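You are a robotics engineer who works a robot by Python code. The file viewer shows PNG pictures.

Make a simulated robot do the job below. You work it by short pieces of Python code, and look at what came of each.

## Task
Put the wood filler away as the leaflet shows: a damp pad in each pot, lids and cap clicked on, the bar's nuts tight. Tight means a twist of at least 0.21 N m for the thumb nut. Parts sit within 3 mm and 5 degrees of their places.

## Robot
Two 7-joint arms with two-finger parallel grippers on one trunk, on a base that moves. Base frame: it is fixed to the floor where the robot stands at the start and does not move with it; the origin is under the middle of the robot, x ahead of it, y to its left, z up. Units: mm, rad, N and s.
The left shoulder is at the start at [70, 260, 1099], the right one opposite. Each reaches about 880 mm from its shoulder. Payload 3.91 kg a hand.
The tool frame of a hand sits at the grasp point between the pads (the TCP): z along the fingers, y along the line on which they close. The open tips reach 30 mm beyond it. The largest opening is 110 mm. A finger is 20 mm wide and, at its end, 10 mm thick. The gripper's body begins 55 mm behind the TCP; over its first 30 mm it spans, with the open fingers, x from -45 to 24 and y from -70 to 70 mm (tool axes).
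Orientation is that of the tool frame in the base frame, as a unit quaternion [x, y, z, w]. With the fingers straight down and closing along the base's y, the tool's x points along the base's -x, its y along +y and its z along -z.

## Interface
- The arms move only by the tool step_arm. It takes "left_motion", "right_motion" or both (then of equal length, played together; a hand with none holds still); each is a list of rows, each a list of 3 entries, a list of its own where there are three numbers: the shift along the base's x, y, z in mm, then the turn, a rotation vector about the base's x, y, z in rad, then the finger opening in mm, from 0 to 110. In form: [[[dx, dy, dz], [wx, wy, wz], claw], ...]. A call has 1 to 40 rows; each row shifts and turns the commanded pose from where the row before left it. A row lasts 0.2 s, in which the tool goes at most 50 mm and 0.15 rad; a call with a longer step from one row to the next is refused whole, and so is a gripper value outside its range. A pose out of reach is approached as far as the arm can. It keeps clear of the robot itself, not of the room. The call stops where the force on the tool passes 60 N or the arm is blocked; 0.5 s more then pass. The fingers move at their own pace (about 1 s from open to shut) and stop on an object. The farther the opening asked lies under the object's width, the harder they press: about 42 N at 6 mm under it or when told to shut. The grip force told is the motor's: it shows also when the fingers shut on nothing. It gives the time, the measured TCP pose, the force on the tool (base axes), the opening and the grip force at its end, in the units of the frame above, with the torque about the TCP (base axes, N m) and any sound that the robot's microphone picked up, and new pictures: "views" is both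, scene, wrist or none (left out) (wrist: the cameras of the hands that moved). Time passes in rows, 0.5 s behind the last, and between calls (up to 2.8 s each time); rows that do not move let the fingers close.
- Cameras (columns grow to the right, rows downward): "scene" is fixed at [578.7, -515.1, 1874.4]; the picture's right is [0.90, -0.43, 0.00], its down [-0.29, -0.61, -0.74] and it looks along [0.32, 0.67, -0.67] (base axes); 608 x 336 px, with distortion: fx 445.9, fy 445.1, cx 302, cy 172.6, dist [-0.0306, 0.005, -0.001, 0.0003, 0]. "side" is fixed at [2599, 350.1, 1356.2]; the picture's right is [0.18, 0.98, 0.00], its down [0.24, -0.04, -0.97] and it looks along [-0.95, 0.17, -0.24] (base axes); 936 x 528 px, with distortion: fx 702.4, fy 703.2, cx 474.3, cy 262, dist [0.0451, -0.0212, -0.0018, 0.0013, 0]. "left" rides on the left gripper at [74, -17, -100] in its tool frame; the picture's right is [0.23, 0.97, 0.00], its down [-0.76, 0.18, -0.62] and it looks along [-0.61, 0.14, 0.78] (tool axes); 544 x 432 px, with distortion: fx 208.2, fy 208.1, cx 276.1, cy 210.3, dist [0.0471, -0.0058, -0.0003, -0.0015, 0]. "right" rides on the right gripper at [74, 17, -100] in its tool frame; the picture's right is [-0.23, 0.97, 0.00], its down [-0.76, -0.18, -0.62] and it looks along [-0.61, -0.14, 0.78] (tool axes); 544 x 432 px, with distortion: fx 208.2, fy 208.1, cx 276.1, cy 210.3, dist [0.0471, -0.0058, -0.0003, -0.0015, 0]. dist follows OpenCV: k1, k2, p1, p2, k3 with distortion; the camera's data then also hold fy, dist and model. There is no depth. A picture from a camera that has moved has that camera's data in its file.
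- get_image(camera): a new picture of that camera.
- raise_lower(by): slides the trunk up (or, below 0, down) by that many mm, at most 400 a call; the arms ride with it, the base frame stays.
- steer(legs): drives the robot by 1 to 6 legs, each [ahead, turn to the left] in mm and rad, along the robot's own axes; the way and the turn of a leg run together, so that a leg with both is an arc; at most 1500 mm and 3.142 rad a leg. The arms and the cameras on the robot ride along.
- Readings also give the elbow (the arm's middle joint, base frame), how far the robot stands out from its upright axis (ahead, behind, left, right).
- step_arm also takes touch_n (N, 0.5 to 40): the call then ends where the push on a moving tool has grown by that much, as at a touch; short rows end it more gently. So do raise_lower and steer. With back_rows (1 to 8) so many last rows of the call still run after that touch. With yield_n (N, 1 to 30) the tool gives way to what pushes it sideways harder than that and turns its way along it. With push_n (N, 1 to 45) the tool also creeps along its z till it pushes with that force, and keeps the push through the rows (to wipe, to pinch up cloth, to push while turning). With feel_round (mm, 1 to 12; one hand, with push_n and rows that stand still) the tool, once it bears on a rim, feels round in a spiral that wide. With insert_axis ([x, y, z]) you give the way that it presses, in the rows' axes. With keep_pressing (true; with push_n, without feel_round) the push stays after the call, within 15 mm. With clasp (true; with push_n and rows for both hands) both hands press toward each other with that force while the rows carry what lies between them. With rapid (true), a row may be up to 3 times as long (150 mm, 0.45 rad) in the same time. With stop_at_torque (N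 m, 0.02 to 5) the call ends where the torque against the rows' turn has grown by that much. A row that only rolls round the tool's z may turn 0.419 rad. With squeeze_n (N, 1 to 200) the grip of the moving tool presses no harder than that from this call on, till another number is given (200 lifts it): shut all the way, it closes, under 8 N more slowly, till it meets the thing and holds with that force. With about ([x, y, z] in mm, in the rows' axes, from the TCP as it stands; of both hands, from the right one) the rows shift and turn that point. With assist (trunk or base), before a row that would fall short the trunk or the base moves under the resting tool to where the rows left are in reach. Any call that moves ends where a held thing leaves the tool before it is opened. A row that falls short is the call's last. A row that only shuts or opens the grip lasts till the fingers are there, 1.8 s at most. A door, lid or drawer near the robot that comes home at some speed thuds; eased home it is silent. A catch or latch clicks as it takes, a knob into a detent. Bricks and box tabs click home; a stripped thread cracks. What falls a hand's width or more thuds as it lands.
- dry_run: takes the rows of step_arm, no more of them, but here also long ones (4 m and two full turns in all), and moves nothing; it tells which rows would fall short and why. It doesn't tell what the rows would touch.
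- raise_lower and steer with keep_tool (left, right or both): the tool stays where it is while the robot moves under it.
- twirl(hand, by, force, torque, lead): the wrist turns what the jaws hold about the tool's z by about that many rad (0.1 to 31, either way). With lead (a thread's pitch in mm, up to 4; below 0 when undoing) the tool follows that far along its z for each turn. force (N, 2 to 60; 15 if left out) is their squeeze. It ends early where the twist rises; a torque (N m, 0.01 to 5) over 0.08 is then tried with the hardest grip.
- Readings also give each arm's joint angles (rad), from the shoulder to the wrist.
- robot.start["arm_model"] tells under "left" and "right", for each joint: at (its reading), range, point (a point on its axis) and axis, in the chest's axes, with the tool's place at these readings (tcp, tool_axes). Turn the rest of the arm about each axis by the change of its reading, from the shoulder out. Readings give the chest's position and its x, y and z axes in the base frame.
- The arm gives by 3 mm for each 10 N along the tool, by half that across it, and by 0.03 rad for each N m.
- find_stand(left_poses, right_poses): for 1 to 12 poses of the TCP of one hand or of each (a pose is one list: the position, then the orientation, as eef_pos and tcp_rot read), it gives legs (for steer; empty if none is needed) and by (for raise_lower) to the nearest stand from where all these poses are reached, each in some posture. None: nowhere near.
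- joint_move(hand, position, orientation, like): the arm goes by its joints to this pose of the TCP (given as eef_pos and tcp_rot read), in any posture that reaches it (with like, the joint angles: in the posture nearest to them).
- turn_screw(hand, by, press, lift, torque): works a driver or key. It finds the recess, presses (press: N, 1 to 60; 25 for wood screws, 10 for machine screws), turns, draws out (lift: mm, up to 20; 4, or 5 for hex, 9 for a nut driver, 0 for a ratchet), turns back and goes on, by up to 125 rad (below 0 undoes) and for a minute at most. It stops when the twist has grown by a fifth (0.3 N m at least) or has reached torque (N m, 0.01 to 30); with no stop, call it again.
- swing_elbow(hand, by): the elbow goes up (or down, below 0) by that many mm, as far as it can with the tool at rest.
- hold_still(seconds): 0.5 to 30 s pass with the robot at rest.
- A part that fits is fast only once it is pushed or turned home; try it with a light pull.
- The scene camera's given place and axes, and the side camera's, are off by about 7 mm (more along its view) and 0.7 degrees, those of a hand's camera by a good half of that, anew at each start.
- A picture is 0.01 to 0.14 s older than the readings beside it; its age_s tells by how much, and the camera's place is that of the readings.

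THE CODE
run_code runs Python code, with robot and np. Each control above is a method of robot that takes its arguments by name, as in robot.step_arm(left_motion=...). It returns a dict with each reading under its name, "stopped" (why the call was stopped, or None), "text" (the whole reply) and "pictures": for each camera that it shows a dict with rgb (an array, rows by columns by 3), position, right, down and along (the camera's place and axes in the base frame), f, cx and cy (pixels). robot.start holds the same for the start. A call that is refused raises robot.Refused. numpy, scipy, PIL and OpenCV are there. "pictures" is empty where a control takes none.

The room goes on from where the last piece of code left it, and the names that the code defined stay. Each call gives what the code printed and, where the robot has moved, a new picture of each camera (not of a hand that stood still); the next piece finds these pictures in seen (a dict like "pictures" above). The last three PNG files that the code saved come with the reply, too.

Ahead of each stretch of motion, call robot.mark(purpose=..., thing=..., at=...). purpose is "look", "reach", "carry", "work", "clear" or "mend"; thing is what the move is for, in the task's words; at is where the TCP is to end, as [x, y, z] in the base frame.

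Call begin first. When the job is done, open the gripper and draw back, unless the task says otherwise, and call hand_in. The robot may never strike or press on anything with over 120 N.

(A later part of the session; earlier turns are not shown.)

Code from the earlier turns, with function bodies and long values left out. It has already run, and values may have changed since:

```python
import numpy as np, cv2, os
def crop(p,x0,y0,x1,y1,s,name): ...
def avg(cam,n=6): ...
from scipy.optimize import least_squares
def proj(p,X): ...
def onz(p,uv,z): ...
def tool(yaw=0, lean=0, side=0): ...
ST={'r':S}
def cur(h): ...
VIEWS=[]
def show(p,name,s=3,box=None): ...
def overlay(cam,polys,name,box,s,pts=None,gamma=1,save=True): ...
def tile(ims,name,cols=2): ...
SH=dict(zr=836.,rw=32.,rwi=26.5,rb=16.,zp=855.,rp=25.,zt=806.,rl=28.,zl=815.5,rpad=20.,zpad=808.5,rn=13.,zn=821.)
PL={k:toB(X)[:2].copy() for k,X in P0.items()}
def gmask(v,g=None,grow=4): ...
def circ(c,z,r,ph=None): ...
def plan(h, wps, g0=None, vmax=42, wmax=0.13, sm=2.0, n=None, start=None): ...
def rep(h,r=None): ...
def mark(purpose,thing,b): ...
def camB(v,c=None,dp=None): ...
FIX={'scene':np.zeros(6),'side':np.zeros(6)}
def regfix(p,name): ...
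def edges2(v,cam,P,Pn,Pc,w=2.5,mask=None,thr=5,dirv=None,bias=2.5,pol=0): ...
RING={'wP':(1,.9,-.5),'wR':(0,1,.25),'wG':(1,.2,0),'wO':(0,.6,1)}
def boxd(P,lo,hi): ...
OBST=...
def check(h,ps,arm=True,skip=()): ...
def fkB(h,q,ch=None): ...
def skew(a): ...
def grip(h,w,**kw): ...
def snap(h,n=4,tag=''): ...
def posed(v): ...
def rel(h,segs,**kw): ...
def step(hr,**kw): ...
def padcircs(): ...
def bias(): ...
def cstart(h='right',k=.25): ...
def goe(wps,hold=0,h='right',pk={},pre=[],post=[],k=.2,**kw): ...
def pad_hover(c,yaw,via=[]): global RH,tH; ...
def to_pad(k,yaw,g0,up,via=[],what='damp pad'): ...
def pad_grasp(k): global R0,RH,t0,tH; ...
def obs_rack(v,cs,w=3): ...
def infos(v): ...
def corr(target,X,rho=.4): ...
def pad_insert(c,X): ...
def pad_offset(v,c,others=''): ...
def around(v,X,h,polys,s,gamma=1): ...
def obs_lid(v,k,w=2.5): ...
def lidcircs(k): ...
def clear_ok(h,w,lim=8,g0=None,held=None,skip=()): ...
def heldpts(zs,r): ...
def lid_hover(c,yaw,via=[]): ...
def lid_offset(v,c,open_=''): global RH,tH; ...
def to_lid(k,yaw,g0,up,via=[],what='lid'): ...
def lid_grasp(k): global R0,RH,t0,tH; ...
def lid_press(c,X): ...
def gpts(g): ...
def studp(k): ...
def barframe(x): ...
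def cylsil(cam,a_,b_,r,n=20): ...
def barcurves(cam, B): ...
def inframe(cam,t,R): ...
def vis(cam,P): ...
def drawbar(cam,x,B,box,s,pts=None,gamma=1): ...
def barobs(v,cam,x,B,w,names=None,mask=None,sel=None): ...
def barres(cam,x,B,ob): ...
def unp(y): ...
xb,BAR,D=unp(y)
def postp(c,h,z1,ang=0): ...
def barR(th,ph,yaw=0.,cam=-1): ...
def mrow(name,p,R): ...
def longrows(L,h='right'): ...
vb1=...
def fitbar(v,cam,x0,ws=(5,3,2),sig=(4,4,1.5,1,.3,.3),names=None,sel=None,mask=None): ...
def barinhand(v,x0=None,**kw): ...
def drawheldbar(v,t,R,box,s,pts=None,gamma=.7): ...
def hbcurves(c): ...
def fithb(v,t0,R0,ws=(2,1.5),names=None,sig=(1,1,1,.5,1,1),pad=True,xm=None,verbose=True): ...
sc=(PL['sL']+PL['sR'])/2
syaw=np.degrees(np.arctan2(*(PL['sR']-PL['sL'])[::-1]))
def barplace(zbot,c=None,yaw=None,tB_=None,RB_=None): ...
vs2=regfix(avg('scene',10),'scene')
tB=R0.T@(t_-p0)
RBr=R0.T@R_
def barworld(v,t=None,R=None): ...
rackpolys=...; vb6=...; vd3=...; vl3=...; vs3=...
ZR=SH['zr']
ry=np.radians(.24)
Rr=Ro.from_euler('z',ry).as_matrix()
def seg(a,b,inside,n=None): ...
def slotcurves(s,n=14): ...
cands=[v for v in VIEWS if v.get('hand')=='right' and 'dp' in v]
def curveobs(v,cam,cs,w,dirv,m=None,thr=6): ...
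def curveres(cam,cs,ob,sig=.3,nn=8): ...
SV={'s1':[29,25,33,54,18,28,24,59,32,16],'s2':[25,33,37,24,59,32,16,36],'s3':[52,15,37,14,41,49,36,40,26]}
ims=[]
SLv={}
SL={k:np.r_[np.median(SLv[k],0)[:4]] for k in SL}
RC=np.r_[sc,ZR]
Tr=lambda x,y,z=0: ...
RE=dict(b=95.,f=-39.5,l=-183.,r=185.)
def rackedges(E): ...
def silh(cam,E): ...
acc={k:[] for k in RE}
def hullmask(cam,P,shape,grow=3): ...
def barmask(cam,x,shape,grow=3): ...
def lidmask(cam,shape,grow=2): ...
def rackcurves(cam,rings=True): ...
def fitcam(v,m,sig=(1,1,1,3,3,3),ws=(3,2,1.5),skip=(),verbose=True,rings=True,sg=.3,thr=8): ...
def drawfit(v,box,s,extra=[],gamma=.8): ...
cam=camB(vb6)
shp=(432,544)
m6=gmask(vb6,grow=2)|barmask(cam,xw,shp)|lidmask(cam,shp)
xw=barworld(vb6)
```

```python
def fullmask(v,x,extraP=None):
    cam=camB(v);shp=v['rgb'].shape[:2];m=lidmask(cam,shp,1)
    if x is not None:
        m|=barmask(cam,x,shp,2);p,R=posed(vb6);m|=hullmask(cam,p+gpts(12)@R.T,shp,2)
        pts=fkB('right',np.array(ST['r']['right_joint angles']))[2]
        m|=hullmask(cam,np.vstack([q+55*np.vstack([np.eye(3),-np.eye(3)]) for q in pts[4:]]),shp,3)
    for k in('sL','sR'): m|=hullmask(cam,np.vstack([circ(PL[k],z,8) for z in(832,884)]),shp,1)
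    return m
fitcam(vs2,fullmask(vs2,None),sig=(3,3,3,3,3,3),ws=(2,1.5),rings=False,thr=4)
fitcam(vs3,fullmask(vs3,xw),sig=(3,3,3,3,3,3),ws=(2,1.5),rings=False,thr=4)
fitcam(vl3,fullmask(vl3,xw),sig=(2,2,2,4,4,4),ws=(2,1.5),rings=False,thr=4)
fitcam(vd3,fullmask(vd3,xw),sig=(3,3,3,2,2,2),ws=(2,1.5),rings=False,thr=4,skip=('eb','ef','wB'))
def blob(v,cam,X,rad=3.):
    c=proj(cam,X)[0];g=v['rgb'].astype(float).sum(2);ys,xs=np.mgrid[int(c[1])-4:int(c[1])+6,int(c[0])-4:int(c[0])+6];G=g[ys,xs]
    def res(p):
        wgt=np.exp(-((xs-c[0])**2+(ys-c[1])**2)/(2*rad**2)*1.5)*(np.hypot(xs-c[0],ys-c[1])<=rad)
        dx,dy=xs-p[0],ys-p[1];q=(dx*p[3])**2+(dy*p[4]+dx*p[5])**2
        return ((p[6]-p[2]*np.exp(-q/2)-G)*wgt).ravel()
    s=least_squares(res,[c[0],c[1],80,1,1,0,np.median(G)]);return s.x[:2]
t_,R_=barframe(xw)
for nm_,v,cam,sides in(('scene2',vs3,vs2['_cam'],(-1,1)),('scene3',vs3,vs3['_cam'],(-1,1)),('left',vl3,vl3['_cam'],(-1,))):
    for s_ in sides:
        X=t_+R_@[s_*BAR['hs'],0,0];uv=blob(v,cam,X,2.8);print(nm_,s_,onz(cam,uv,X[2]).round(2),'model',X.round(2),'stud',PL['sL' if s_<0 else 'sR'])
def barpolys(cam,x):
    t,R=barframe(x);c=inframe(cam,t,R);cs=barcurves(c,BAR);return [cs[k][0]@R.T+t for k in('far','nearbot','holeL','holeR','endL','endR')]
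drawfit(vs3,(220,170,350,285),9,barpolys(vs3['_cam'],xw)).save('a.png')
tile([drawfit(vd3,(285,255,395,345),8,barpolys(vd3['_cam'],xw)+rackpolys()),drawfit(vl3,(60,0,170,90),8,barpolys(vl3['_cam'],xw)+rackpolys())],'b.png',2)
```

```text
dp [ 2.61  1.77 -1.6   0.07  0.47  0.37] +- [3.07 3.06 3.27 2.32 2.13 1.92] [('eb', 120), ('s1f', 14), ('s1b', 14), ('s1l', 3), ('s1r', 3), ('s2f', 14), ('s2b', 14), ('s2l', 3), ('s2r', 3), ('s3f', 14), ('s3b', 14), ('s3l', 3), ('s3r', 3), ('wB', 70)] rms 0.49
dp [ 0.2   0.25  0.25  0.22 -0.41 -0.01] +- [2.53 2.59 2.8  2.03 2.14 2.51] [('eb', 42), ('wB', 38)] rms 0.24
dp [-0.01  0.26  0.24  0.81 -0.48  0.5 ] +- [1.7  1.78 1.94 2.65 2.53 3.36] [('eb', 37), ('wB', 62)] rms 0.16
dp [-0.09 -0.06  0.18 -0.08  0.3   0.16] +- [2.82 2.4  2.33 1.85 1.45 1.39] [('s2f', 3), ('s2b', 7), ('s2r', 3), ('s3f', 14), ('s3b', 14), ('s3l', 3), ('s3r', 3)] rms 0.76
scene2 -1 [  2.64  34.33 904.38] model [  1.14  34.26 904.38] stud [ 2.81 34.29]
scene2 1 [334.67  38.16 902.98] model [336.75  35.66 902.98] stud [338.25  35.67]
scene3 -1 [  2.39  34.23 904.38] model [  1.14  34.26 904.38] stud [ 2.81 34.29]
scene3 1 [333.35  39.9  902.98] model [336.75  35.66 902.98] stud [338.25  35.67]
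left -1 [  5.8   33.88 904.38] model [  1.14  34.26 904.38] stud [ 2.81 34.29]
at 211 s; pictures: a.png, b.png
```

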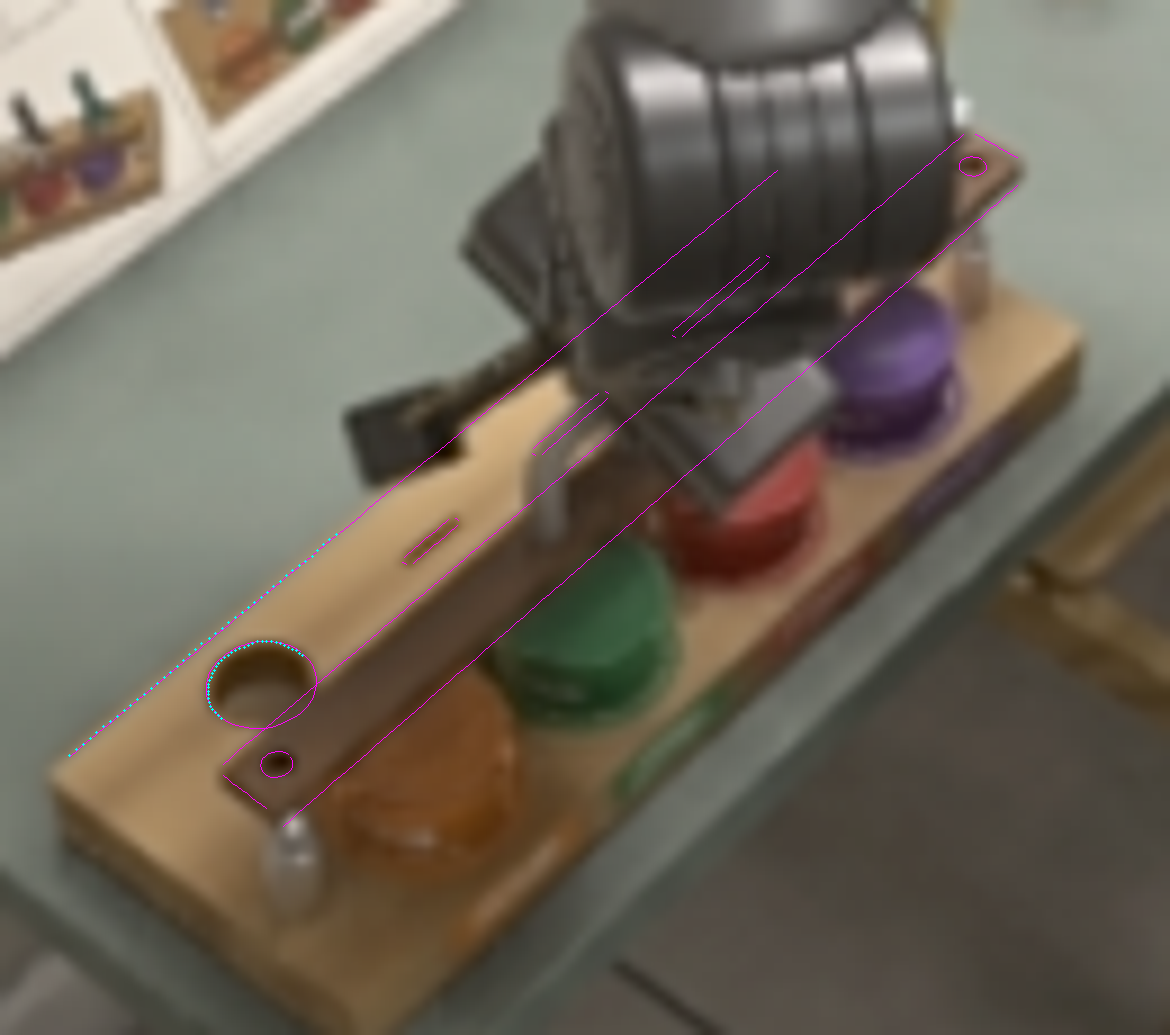

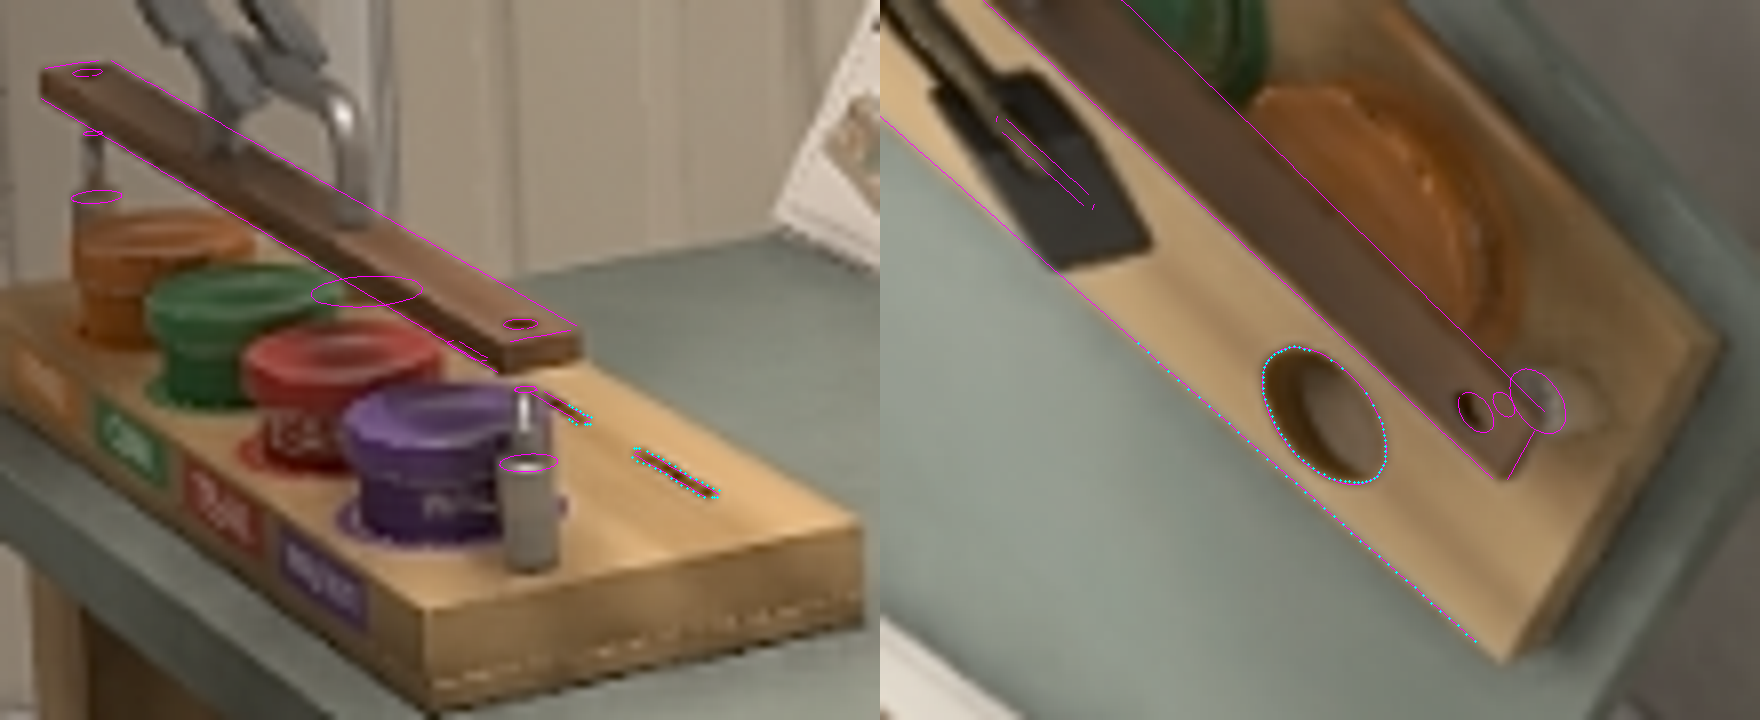

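```python
def barsil(cam,x):
    t,R=barframe(x);c=R.T@(cam['position']-t);hw,hl,th=BAR['hw'],BAR['hl'],BAR['th'];cs={}
    T=lambda a,b,c_:t+R@[a,b,c_]
    for s_,n in((-1,'f'),(1,'b')):
        z=-th if s_*c[1]>hw else 0
        cs[n+'L']=seg(T(-hl+4,s_*hw,z),T(-70,s_*hw,z),R@[0,-s_,0],30);cs[n+'R']=seg(T(70,s_*hw,z),T(hl-4,s_*hw,z),R@[0,-s_,0],30)
    for s_,n in((-1,'eL'),(1,'eR')):
        z=-th if s_*c[0]>hl else 0;cs[n]=seg(T(s_*hl,-hw+4,z),T(s_*hl,hw-4,z),R@[-s_,0,0],8)
    return cs
def handmask(v,cam):
    shp=v['rgb'].shape[:2];p,R=posed(vb6);G=gpts(12);m=hullmask(cam,p+G[G[:,0]<50]@R.T,shp,1)|hullmask(cam,p+G[G[:,0]>50]@R.T,shp,1)
    pts=fkB('right',np.array(ST['r']['right_joint angles']))[2]
    if v is vs3: m[170:203,280:328]=1
    return m
sets=[(vs3,vs2['_cam'],('fL','bL','fR','eL','eR')),(vl3,vl3['_cam'],('bL','eL','fL')),(vd3,vd3['_cam'],('fL','bL','bR','fR','eL','eR'))]
for use in([0],[1],[2],[0,1,2]):
    x=xw.copy()
    for w_ in(1.5,1.):
        obs=[]
        for i in use:
            v,cam,names=sets[i];cs={k:c for k,c in barsil(cam,x).items() if k in names};obs.append((v,cam,curveobs(v,cam,cs,w_,(1,1,.6),m=handmask(v,cam),thr=14)))
        s=least_squares(lambda x:np.concatenate([curveres(cam,barsil(cam,x),ob,.2) for v,cam,ob in obs]+[(x-xw)/[3,3,.6,.6,.15,.5]]),x,loss='soft_l1',f_scale=.7);x=s.x
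    print(use,x.round(2),'+-',np.sqrt(np.diag(np.linalg.inv(s.jac.T@s.jac))).round(2))
    for v,cam,ob in obs: print('   ',[(k,len(I),round(float(np.median(((proj(cam,barsil(cam,x)[k][0][I])-uv)*n).sum(1))),2)) for k,I,uv,n in ob])
```

```text
[0] [169.61  35.01 903.37   0.66   0.6    0.07] +- [0.51 0.51 0.8  0.11 0.13 0.64]
    [('fL', 18, 0.13), ('fR', 7, 0.04), ('bL', 24, 0.17), ('eL', 8, 0.03), ('eR', 7, 0.0)]
[1] [170.21  35.08 903.64   0.49   0.23   0.26] +- [0.25 0.83 0.6  0.33 0.15 0.5 ]
    [('fL', 6, 0.15), ('bL', 21, 0.05), ('eL', 8, -0.02)]
[2] [170.21  35.   903.38   0.18   0.23  -0.31] +- [2.13 0.84 0.63 0.12 0.06 0.82]
    [('fL', 27, 0.02), ('fR', 29, 0.06), ('bR', 17, 0.11), ('eL', 6, 0.0), ('eR', 8, -0.04)]
[0, 1, 2] [170.11  35.01 903.34   0.39   0.3   -1.11] +- [0.14 0.18 0.15 0.07 0.05 0.8 ]
    [('fL', 18, 0.07), ('fR', 8, 0.14), ('bL', 24, 0.16), ('eL', 8, -0.0), ('eR', 6, 0.34)]
    [('fL', 6, 0.17), ('bL', 21, 0.05), ('eL', 8, 0.07)]
    [('fL', 28, 0.07), ('fR', 28, -0.03), ('bR', 16, 0.11), ('eL', 6, 0.04), ('eR', 8, 0.07)]
at 211 s; pictures: none, as the robot has not moved
```

```python
p0=cur('right')[0]
mark('carry','bar',p0+[.7,0,-31.5])
r=rel('right',[([.7,-.1,-5.4],3),([0,0,-9],8),([0,0,-14],6),([0,0,-5],4)],touch_n=4);print(r['stopped']);rep('right');print(r['text'][-300:])
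vb7=snap('right',4,'bardown');show(vb7,'a.png',2)
print(barworld(vb7))
vd4=regfix(avg('side',6),'side');crop(vd4,275,255,395,345,8,'b.png')
```

```text
right t 215.2 p [149.06  26.24 936.5 ] yaw -89.72 z [17.47 24.09] F [ 0.4  -0.83 -0.4 ] M [-0.01  0.   -0.02] w 10.9 gf 41.7
  >> stopped in row 16 (right hand): the force on the tool changed by as much as was asked; the commanded pose now lies on the row's line, as far along as the tool got ["stopped in row 16 (right hand): the force on the tool changed by as much as was asked; the commanded pose now lies on the row's line, as far along as the tool got"]
   meas-cmd [-1.32 -1.33 -2.29]
stopped in row 16 (right hand): the force on the tool changed by as much as was asked; the commanded pose now lies on the row's line, as far along as the tool got
right t 215.2 p [149.06  26.24 936.5 ] yaw -89.72 z [17.47 24.09] F [ 0.4  -0.83 -0.4 ] M [-0.01  0.   -0.02] w 10.9 gf 41.7
.0]
chest position: [1249.6, -67.4, 1317.0]
chest axes: [[-0.8556, 0.5176, -0.0005], [-0.5176, -0.8556, -0.0001], [-0.0005, 0.0002, 1.0]]
stopped in row 16 (right hand): the force on the tool changed by as much as was asked; the commanded pose now lies on the row's line, as far along as the tool got
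[169.22  35.37 883.64   0.18   0.26   0.12]
at 215 s; pictures: scene, right, side, a.png, b.png
```

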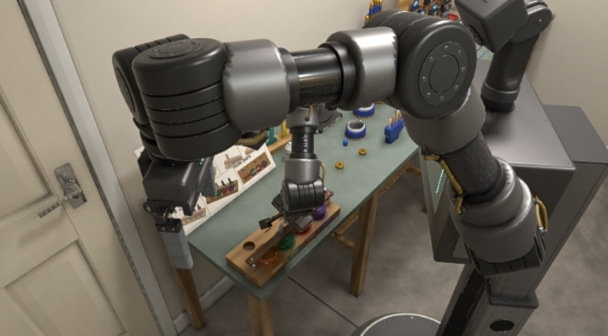

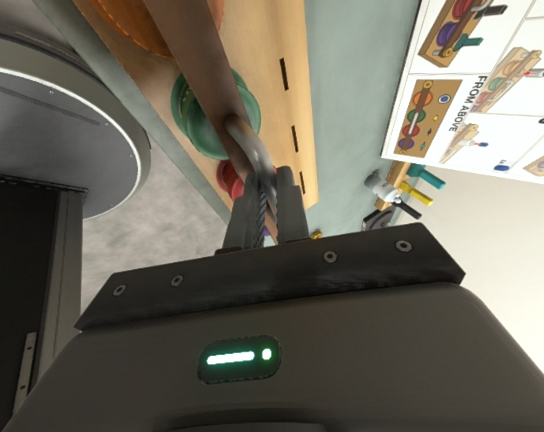

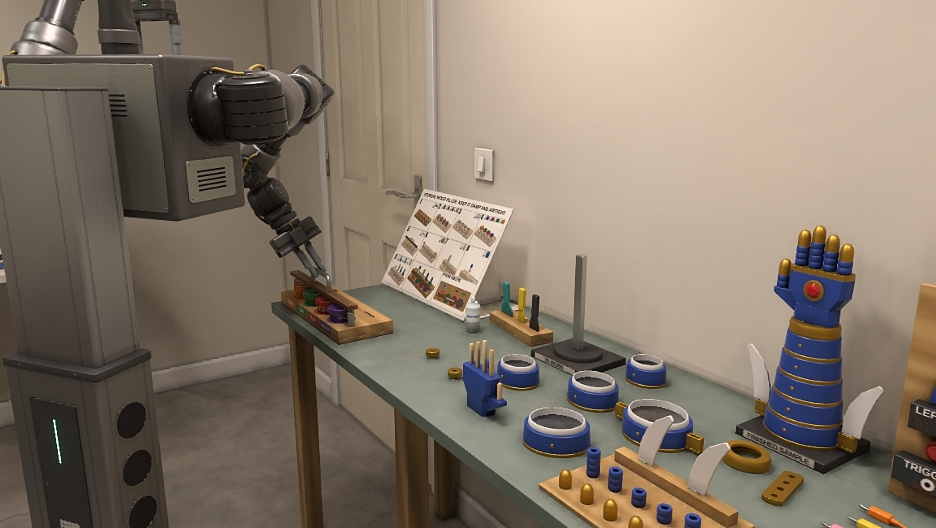

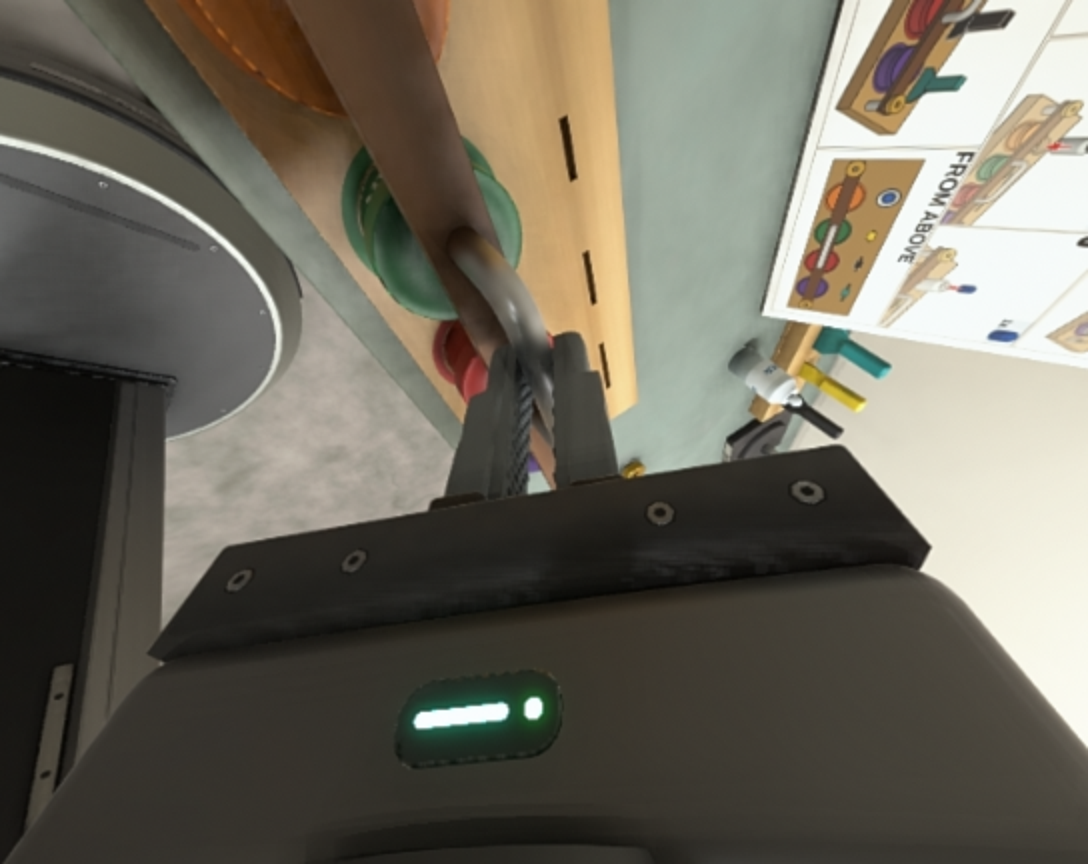

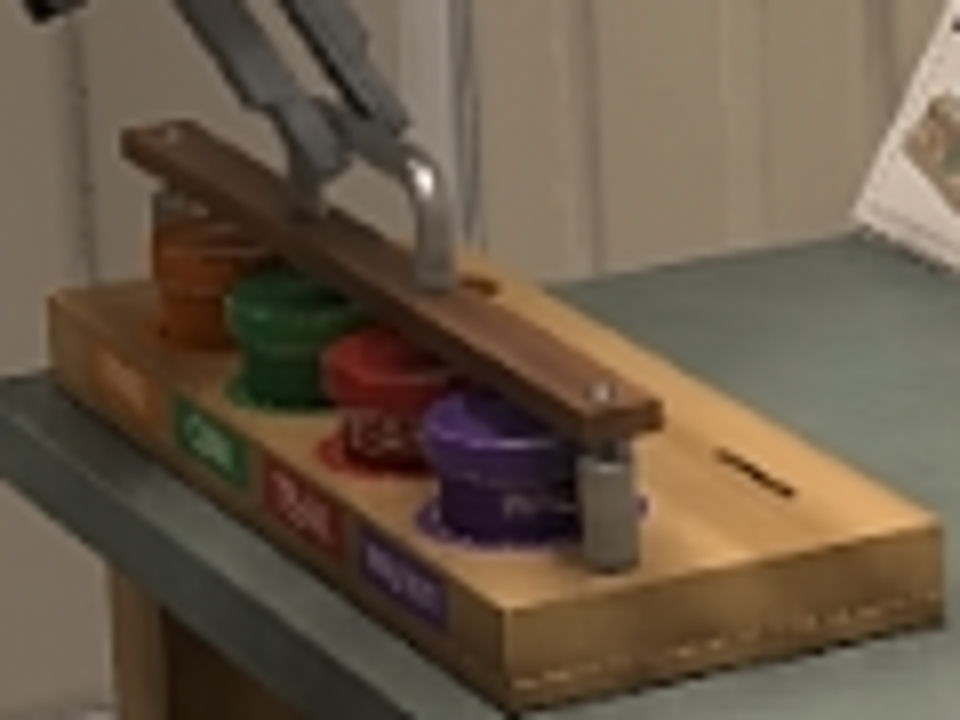

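```python
cam=camB(vb7);xw=barworld(vb7)
fitcam(vb7,gmask(vb7,grow=2)|barmask(cam,xw,shp)|lidmask(cam,shp));xw=barworld(vb7);print('bar',xw)
dxy=np.clip(sc-(xw[:2]+[.8,.1]),-1,1);print(dxy)
p0=cur('right')[0];mark('carry','bar',p0+[0,0,-12])
r=rel('right',[([*dxy,-3],3),([0,0,-11.5],9)],touch_n=7);print(r['stopped']);rep('right')
vb8=snap('right',4,'bardown2');cam=camB(vb8);xw=barworld(vb8)
fitcam(vb8,gmask(vb8,grow=2)|barmask(cam,xw,shp)|lidmask(cam,shp));xw=barworld(vb8);print('bar',xw)
vd4=regfix(avg('side',6),'side');crop(vd4,275,255,395,345,8,'b.png')
```

```text
dp [-0.04 -0.94 -0.04  1.57 -1.17 -0.38] +- [0.23 0.28 0.25 2.57 1.72 0.93] [('eb', 85), ('ef', 62), ('s1f', 14), ('s1b', 14), ('s1l', 3), ('s1r', 3), ('s2f', 14), ('s2b', 14), ('s2l', 3), ('s2r', 3), ('s3l', 3), ('wG', 17), ('wR', 13)] rms 0.25
bar [169.24  34.51 883.63   0.16   0.19   0.21]
[0.49 0.36]
right t 217.9 p [150.03  26.46 927.2 ] yaw -89.65 z [17.78 24.  ] F [-0.36 -0.06  0.6 ] M [-0.04 -0.1  -0.02] w 10.9 gf 41.3
  >> stopped in row 11 (right hand): the force on the tool changed by as much as was asked; the commanded pose now lies on the row's line, as far along as the tool got ["stopped in row 11 (right hand): the force on the tool changed by as much as was asked; the commanded pose now lies on the row's line, as far along as the tool got"]
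   meas-cmd [-0.83 -1.48 -2.36]
stopped in row 11 (right hand): the force on the tool changed by as much as was asked; the commanded pose now lies on the row's line, as far along as the tool got
right t 217.9 p [150.03  26.46 927.2 ] yaw -89.65 z [17.78 24.  ] F [-0.36 -0.06  0.6 ] M [-0.04 -0.1  -0.02] w 10.9 gf 41.3
dp [-0.43  0.2  -0.4   3.06 -0.28  0.89] +- [0.2  0.27 0.26 2.78 1.51 0.84] [('eb', 85), ('ef', 58), ('s1f', 14), ('s1b', 14), ('s1l', 3), ('s1r', 3), ('s2f', 14), ('s2b', 14), ('s2l', 3), ('s2r', 3), ('s3b', 14), ('s3l', 3), ('wG', 19), ('wR', 14)] rms 0.25
bar [170.13  35.49 874.12   0.21  -0.01   0.24]
at 218 s; pictures: scene, right, side, b.png
```

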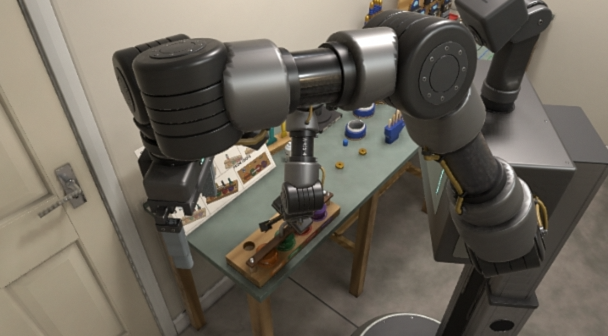

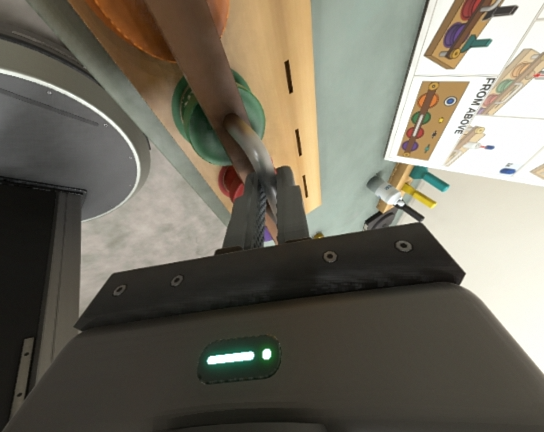

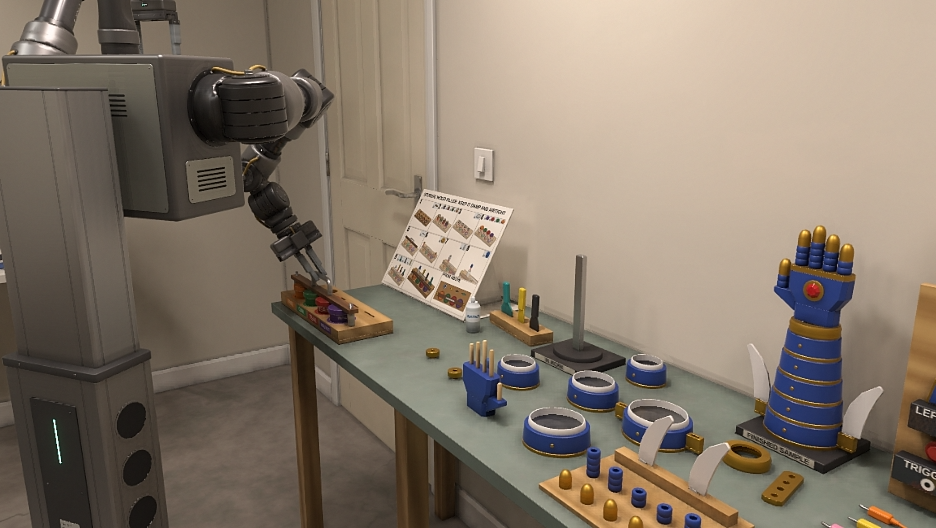

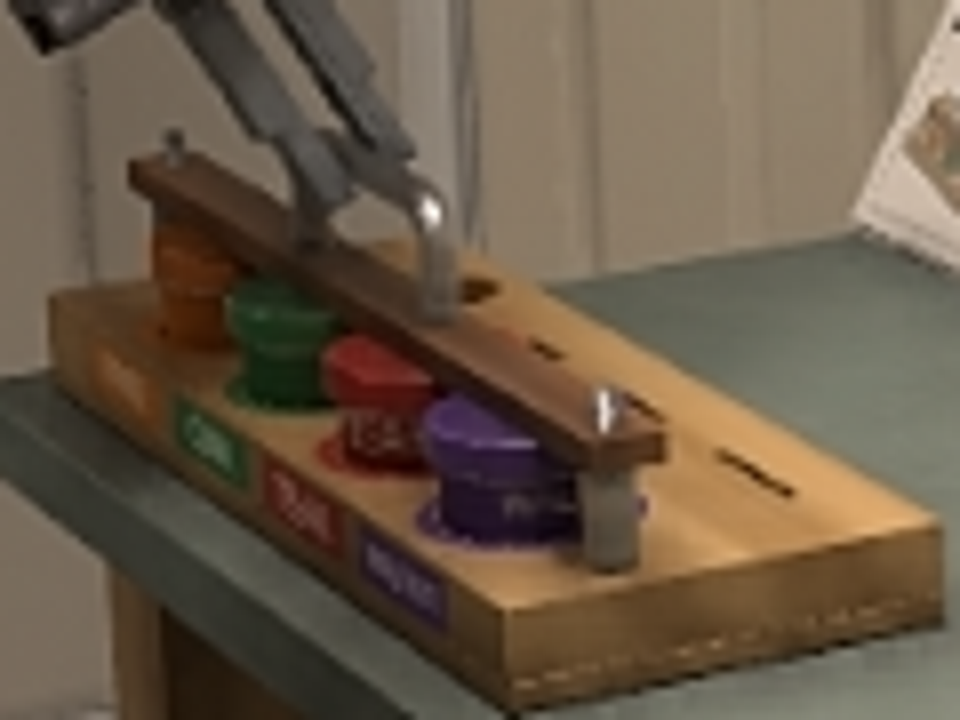

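```python
vd4=regfix(avg('side',12),'side');cam=vd3['_cam']
tile([overlay(dict(cam,rgb=vd4['rgb']),barpolys(cam,xx)+rackpolys()[:4],'',b,16,None,.7,False) for xx in(xw,np.r_[sc,871.9,syaw,0,0]) for b in((285,265,325,300),(330,295,370,330))],'a.png',2)
x=xw.copy();v=vd4
def handmask2(v,cam,vv):
    shp=v['rgb'].shape[:2];p,R=posed(vv);G=gpts(12);return hullmask(cam,p+G[G[:,0]<50]@R.T,shp,1)
for w_ in(1.5,1.):
    cs={k:c for k,c in barsil(cam,x).items() if k in('fL','bL','bR','fR','eL','eR')};ob=curveobs(v,cam,cs,w_,(1,1,.6),m=handmask2(v,cam,vb8),thr=10)
    s=least_squares(lambda x:np.r_[curveres(cam,barsil(cam,x),ob,.2),(x-xw)/[.5,.5,3,.15,.6,1]],x,loss='soft_l1',f_scale=.7);x=s.x
print(x.round(2),[(k,len(I)) for k,I,_,_ in ob])
print(fithb(vb8,tB,RBr,names=('far','nearbot','legL0','legL1','base'),sig=(.5,.5,.3,.2,.2,.7))[0],tB)
```

```text
[170.25  35.74 873.68   0.53   0.24   5.16] [('fL', 11), ('fR', 18), ('bR', 21), ('eL', 5), ('eR', 7)]
dx [ 0.52  0.16 -0.3  -0.11 -0.63 -0.52] +- [0.32 0.12 0.53 0.14 0.47 0.32] [('far', 13), ('nearbot', 25), ('legL0', 8), ('legL1', 8), ('base', 15)] rms 1.27 rod [ 0.42 -0.27 20.99] yawH 0.04
[ -4.42 -16.01  55.59] [ -4.03 -16.03  55.11]
at 218 s; pictures: a.png
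```

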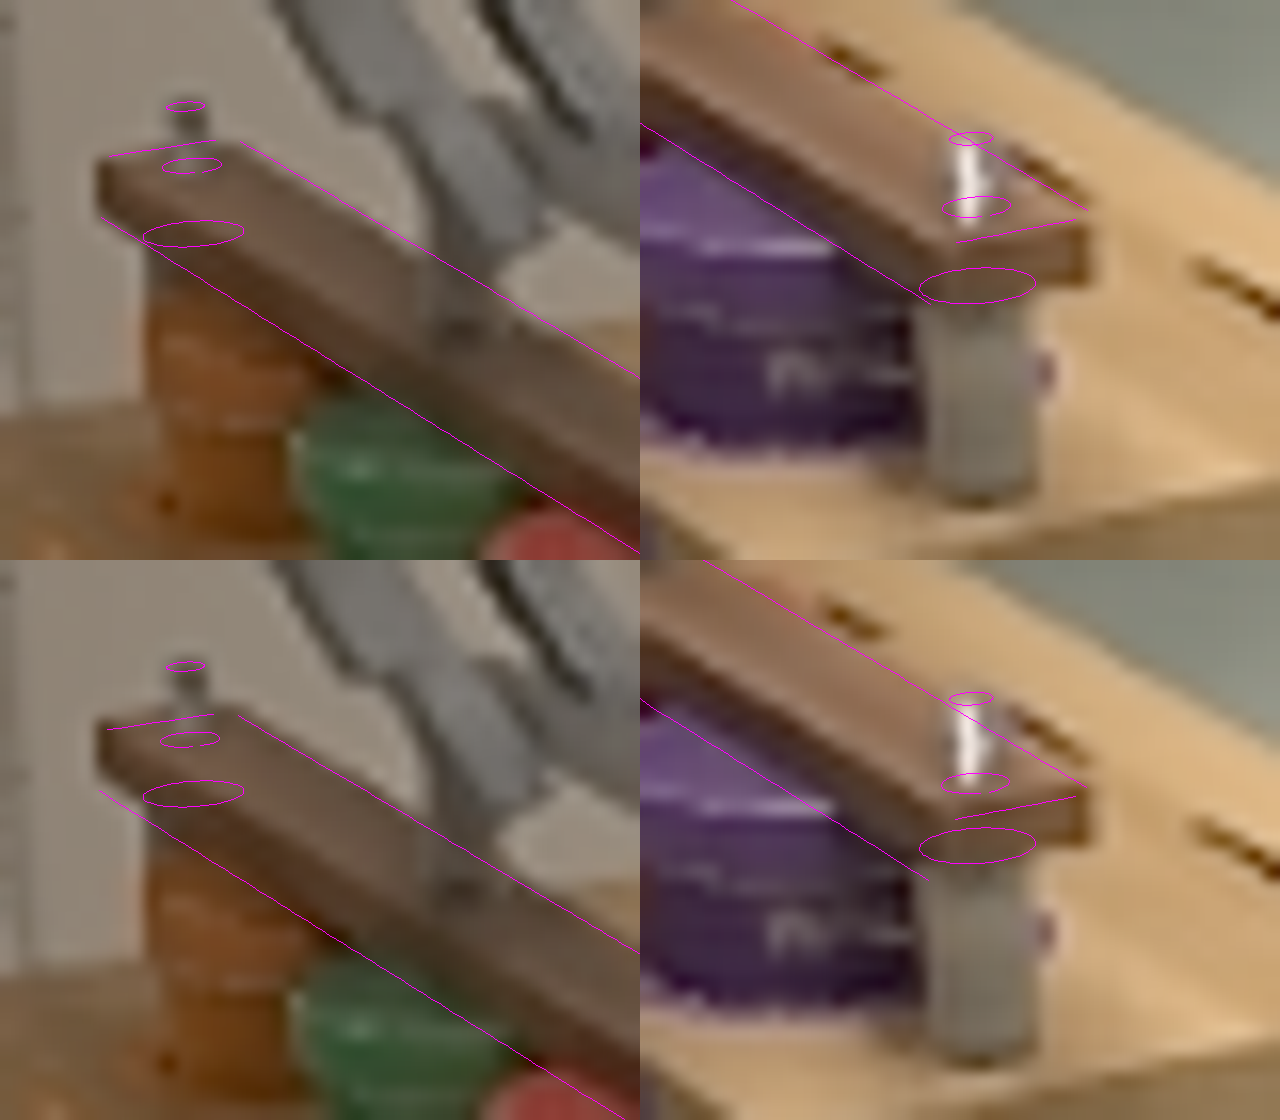

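```python
OBST['bar']=lambda P:np.minimum(boxd(P,[-11,22,862],[352,48,874]),boxd(P,[114,28,870],[227,42,916]))
p0,R0=cur('right')
hn=np.r_[PL['nut1'],862]
w=[(p0-24*R0[:,2],None,26,16),([200,35,985],None,34),([400,95,950],tool(270),44),(hn+[-8,0,22],tool(270),44),(hn,tool(270),44,16)]
ps=plan('right',w,g0=26);print(len(ps));check('right',ps[3:],skip=('table',))
if clear_ok('right',w,lim=8,g0=26,skip=('table','bar')):
    mark('clear','bar',p0);r=grip('right',26);rep('right')
    mark('reach','thumb nut',hn);r=goe(w,hold=1);print(r['stopped']);rep('right');print(r['right_joint angles'])
    vn1=snap('right',6,'nut1hover');show(vn1,'a.png',2)
    around(vn1,[*PL['nut1'],808],40,[circ(PL['nut1'],814.7,14.4)],11).save('b.png')
    vd4=regfix(avg('side',12),'side');cam=vd3['_cam']
    tile([overlay(dict(cam,rgb=vd4['rgb']),barpolys(cam,xx)+rackpolys()[:4],'',b,16,None,.7,False) for xx in(np.r_[sc,871.9,syaw,0,0],) for b in((285,265,325,300),(330,295,370,330))],'c.png',2)
```

```text
17
{'studs': (42, 'hand', 5), 'pots': (55, 'hand', 0), 'bar': (7, 'hand', 0)} ikerr 0.0 q [ 1.66  1.15 -2.57  1.99 -0.69 -0.3  -1.85]
elbow [ 687.72  135.78 1306.26] j5 [ 539.14  154.38 1126.2 ] j6 [ 533.03  132.59 1052.01] reach 425.12010055221435
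clear {'studs': (42, 8), 'pots': (27, 0)}
right t 218.7 p [149.81  26.45 927.  ] yaw -89.65 z [17.69 24.12] F [-0.59  0.15  0.8 ] M [-0.04 -0.01  0.  ] w 26.1 gf 0.0
   meas-cmd [-1.06 -1.49 -2.56]
right t 218.7 p [149.81  26.45 927.  ] yaw -89.65 z [17.69 24.12] F [-0.59  0.15  0.8 ] M [-0.04 -0.01  0.  ] w 26.1 gf 0.0
right t 222.7 p [532.42 131.51 861.6 ] yaw -89.99 z [-0.27 -0.18] F [-0.43 -0.47 -0.6 ] M [ 0.01  0.03 -0.02] w 42.9 gf 0.0
   meas-cmd [-1.25 -2.19 -2.79]
None
right t 222.7 p [532.42 131.51 861.6 ] yaw -89.99 z [-0.27 -0.18] F [-0.43 -0.47 -0.6 ] M [ 0.01  0.03 -0.02] w 42.9 gf 0.0
[1.368, 1.25, -2.128, 1.976, -0.881, -0.328, -1.909]
at 223 s; pictures: scene, right, side, a.png, b.png, c.png
```

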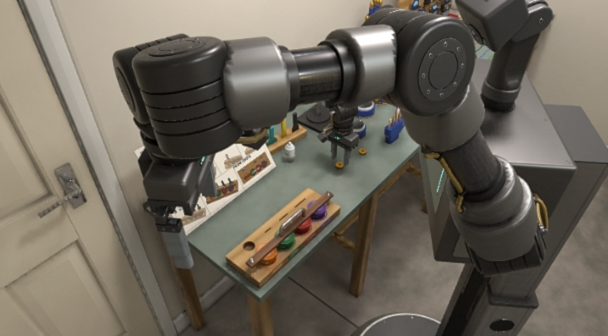

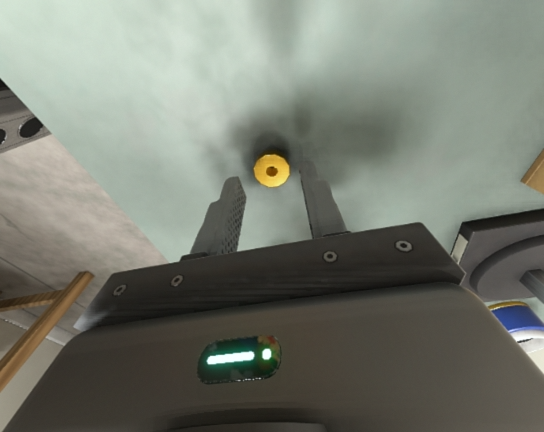

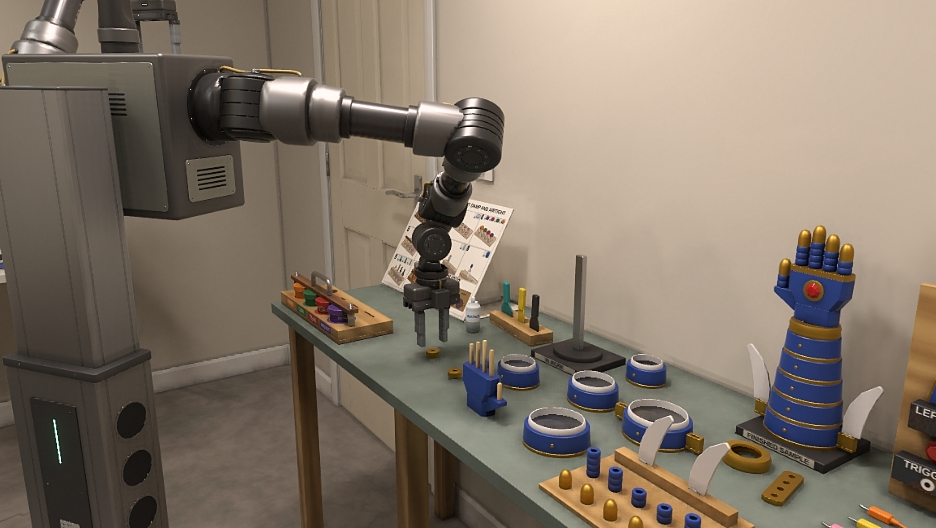

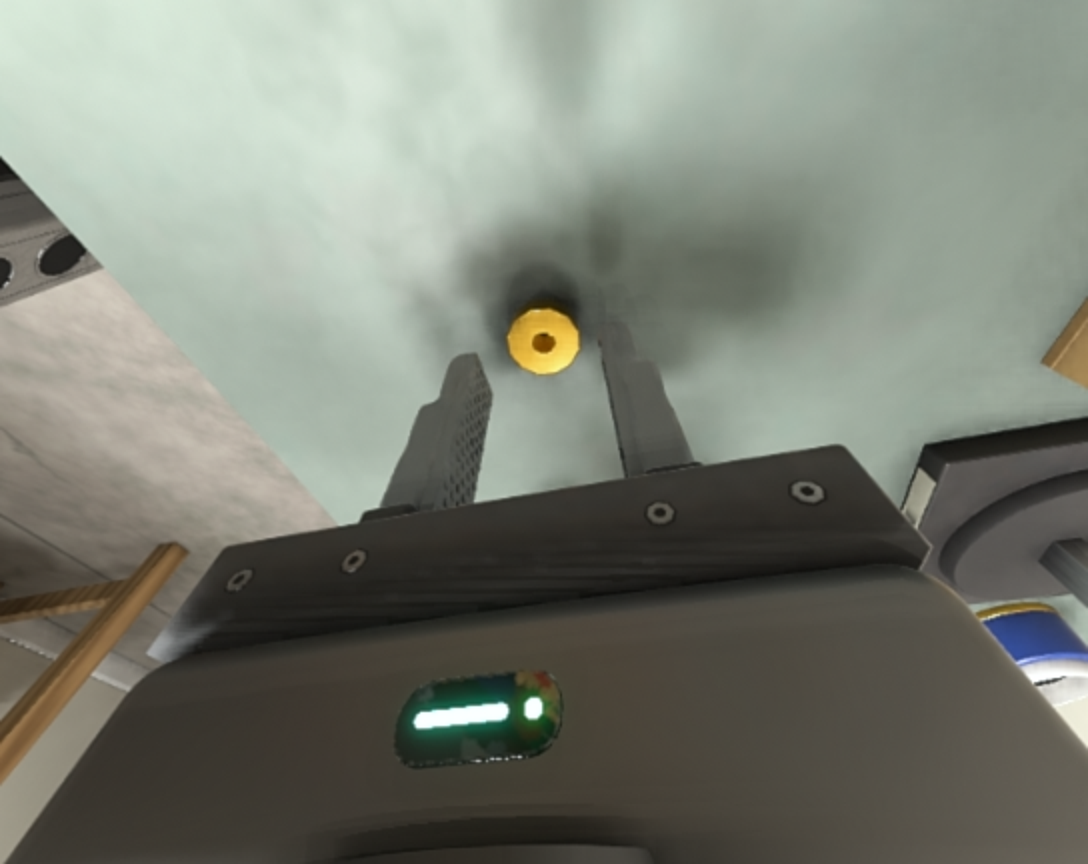

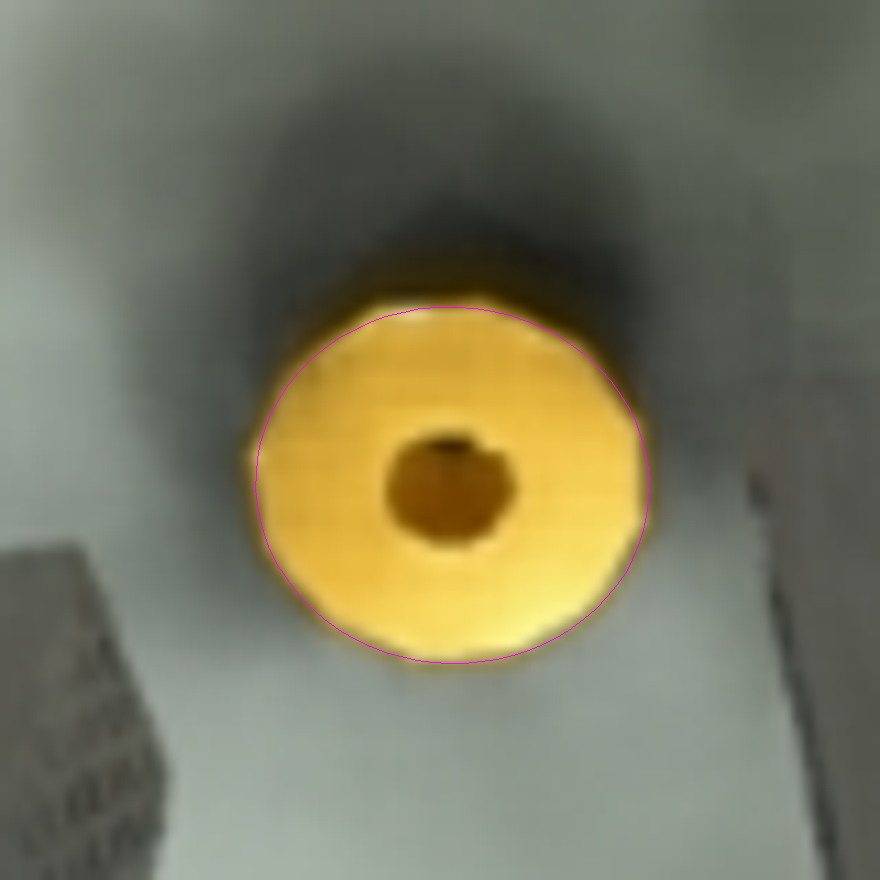

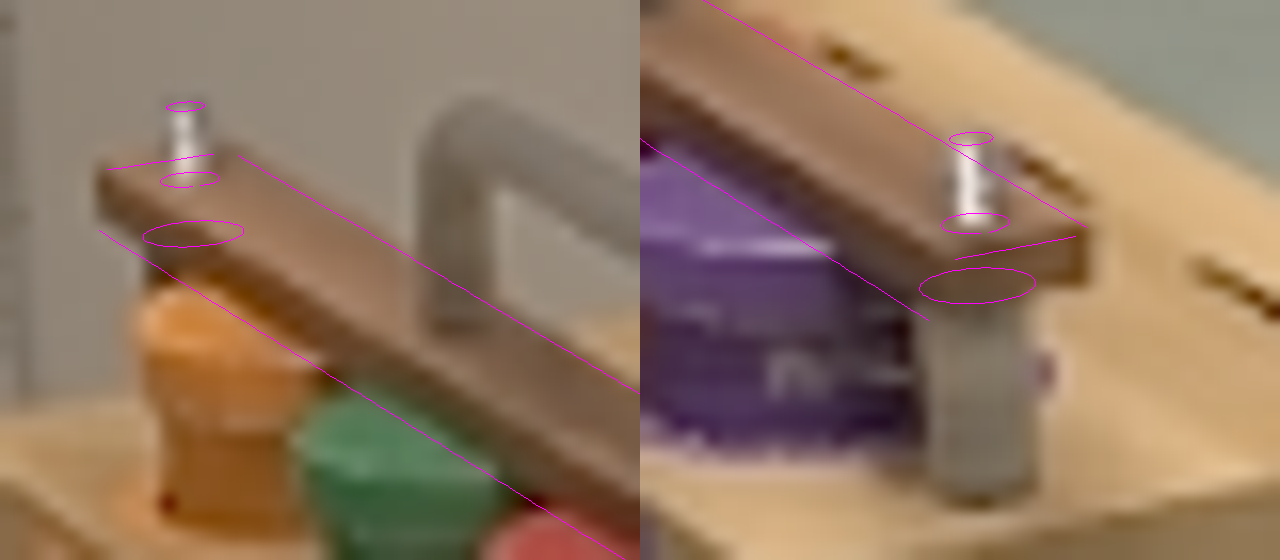

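```python
def nutcurves(c,z,a,rf=14.5,rh=4.6,n=6):
    cs={}
    for k in range(12):
        an=a+k*np.pi/6;e=np.array([np.cos(an),np.sin(an),0]);t=np.array([-e[1],e[0],0]);m=np.r_[c,z]+rf*e;hl=rf*np.tan(np.pi/12)-1.
        cs['f%d'%k]=seg(m-hl*t,m+hl*t,-e,n)
    ph=np.linspace(0,2*np.pi,24,endpoint=False);cs['h']=(circ(c,z,rh,ph),circ(c,z,rh,ph+.01),np.array([[*c,z]]*24))
    return cs
ND={**{'f%d'%k:(-1,-.7,.2) for k in range(12)},'h':(1,1,.3)}
def fitnut(v,cam,c0,z=814.8,fz=False,rf=None,m=None,a0=None,verbose=True):
    best=None
    for a in (np.radians([0,10,20]) if a0 is None else [a0]):
        x=np.r_[c0,z,a,14.5 if rf is None else rf,4.6]
        C=lambda x:nutcurves(x[:2],x[2],x[3],x[4],x[5])
        for w_ in(4,2,1.5,1.5):
            ob=curveobs(v,cam,C(x),w_,ND,m=m,thr=15)
            s=least_squares(lambda x:np.r_[curveres(cam,C(x),ob,.2,12),(x[2]-z)/(3 if fz else .01),(x[4]-(14.5 if rf is None else rf))/(1 if rf is None else .01),(x[5]-4.6)],x,loss='soft_l1',f_scale=.7);x=s.x
        if best is None or s.cost/len(s.fun)<best[0]: best=(s.cost/len(s.fun),x,ob,s)
    _,x,ob,s=best;x[3]=(x[3]+np.pi/12)%(np.pi/6)-np.pi/12
    if verbose: print('nut',x[:3].round(2),'a %.1f'%np.degrees(x[3]),'rf,rh',x[4:].round(2),'rms',np.sqrt(np.mean(s.fun**2)).round(2),len(ob))
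    v['_nut']=(cam,[c[0] for c in nutcurves(x[:2],x[2],x[3],x[4],x[5]).values()],np.vstack([o[2] for o in ob]),x[:3]);return x
def drawnut(v,s=11,h=36,gamma=1):
    cam,polys,pts,X=v['_nut'];c=proj(cam,X)[0];return overlay(cam,polys,'',np.r_[c-h,c+h].astype(int),s,pts,gamma,False)
xn=fitnut(vn1,camB(vn1),PL['nut1']);drawnut(vn1).save('a.png');print(posed(vn1)[0],np.degrees(posed(vn1)[1][:,2]))
# side views of the nuts, for their height profile
ims=[]
for v in VIEWS:
    if v.get('hand')!='right' or v['id']>=vb1['id']: continue
    cam=camB(v)
    for k in('nut1','nut2'):
        X=np.r_[PL[k],808];d=X-cam['position']
        if vis(cam,X[None])[0] and np.linalg.norm(d)<330:
            uv=proj(cam,X)[0]
            if 20<uv[0]<524 and 20<uv[1]<400 and not gmask(v)[int(uv[1]),int(uv[0])]: ims.append((np.degrees(np.arcsin(-d[2]/np.linalg.norm(d))),v,X,k))
ims.sort(key=lambda a:a[0]);print([(round(a[0]),a[1]['id'],a[3]) for a in ims])
tile([around(v,X,22,[circ(X[:2],z,r_) for z,r_ in((814.8,15),(799.8,8))],11,.7) for _,v,X,k in ims[:4]]+[around(vd4,[*PL[k],808],11,[],22,.7) for k in('nut1','nut2')],'b.png',3)
```

```text
nut [532.45 132.42 814.8 ] a -8.7 rf,rh [14.05  4.56] rms 0.68 13
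[531.98 132.34 861.24] [ -0.24  -0.16 -57.3 ]
[(46, 57, 'nut2'), (47, 38, 'nut1'), (49, 23, 'nut1'), (51, 34, 'nut1'), (55, 39, 'nut2'), (56, 22, 'nut1'), (60, 38, 'nut2')]
at 223 s; pictures: a.png, b.png
```

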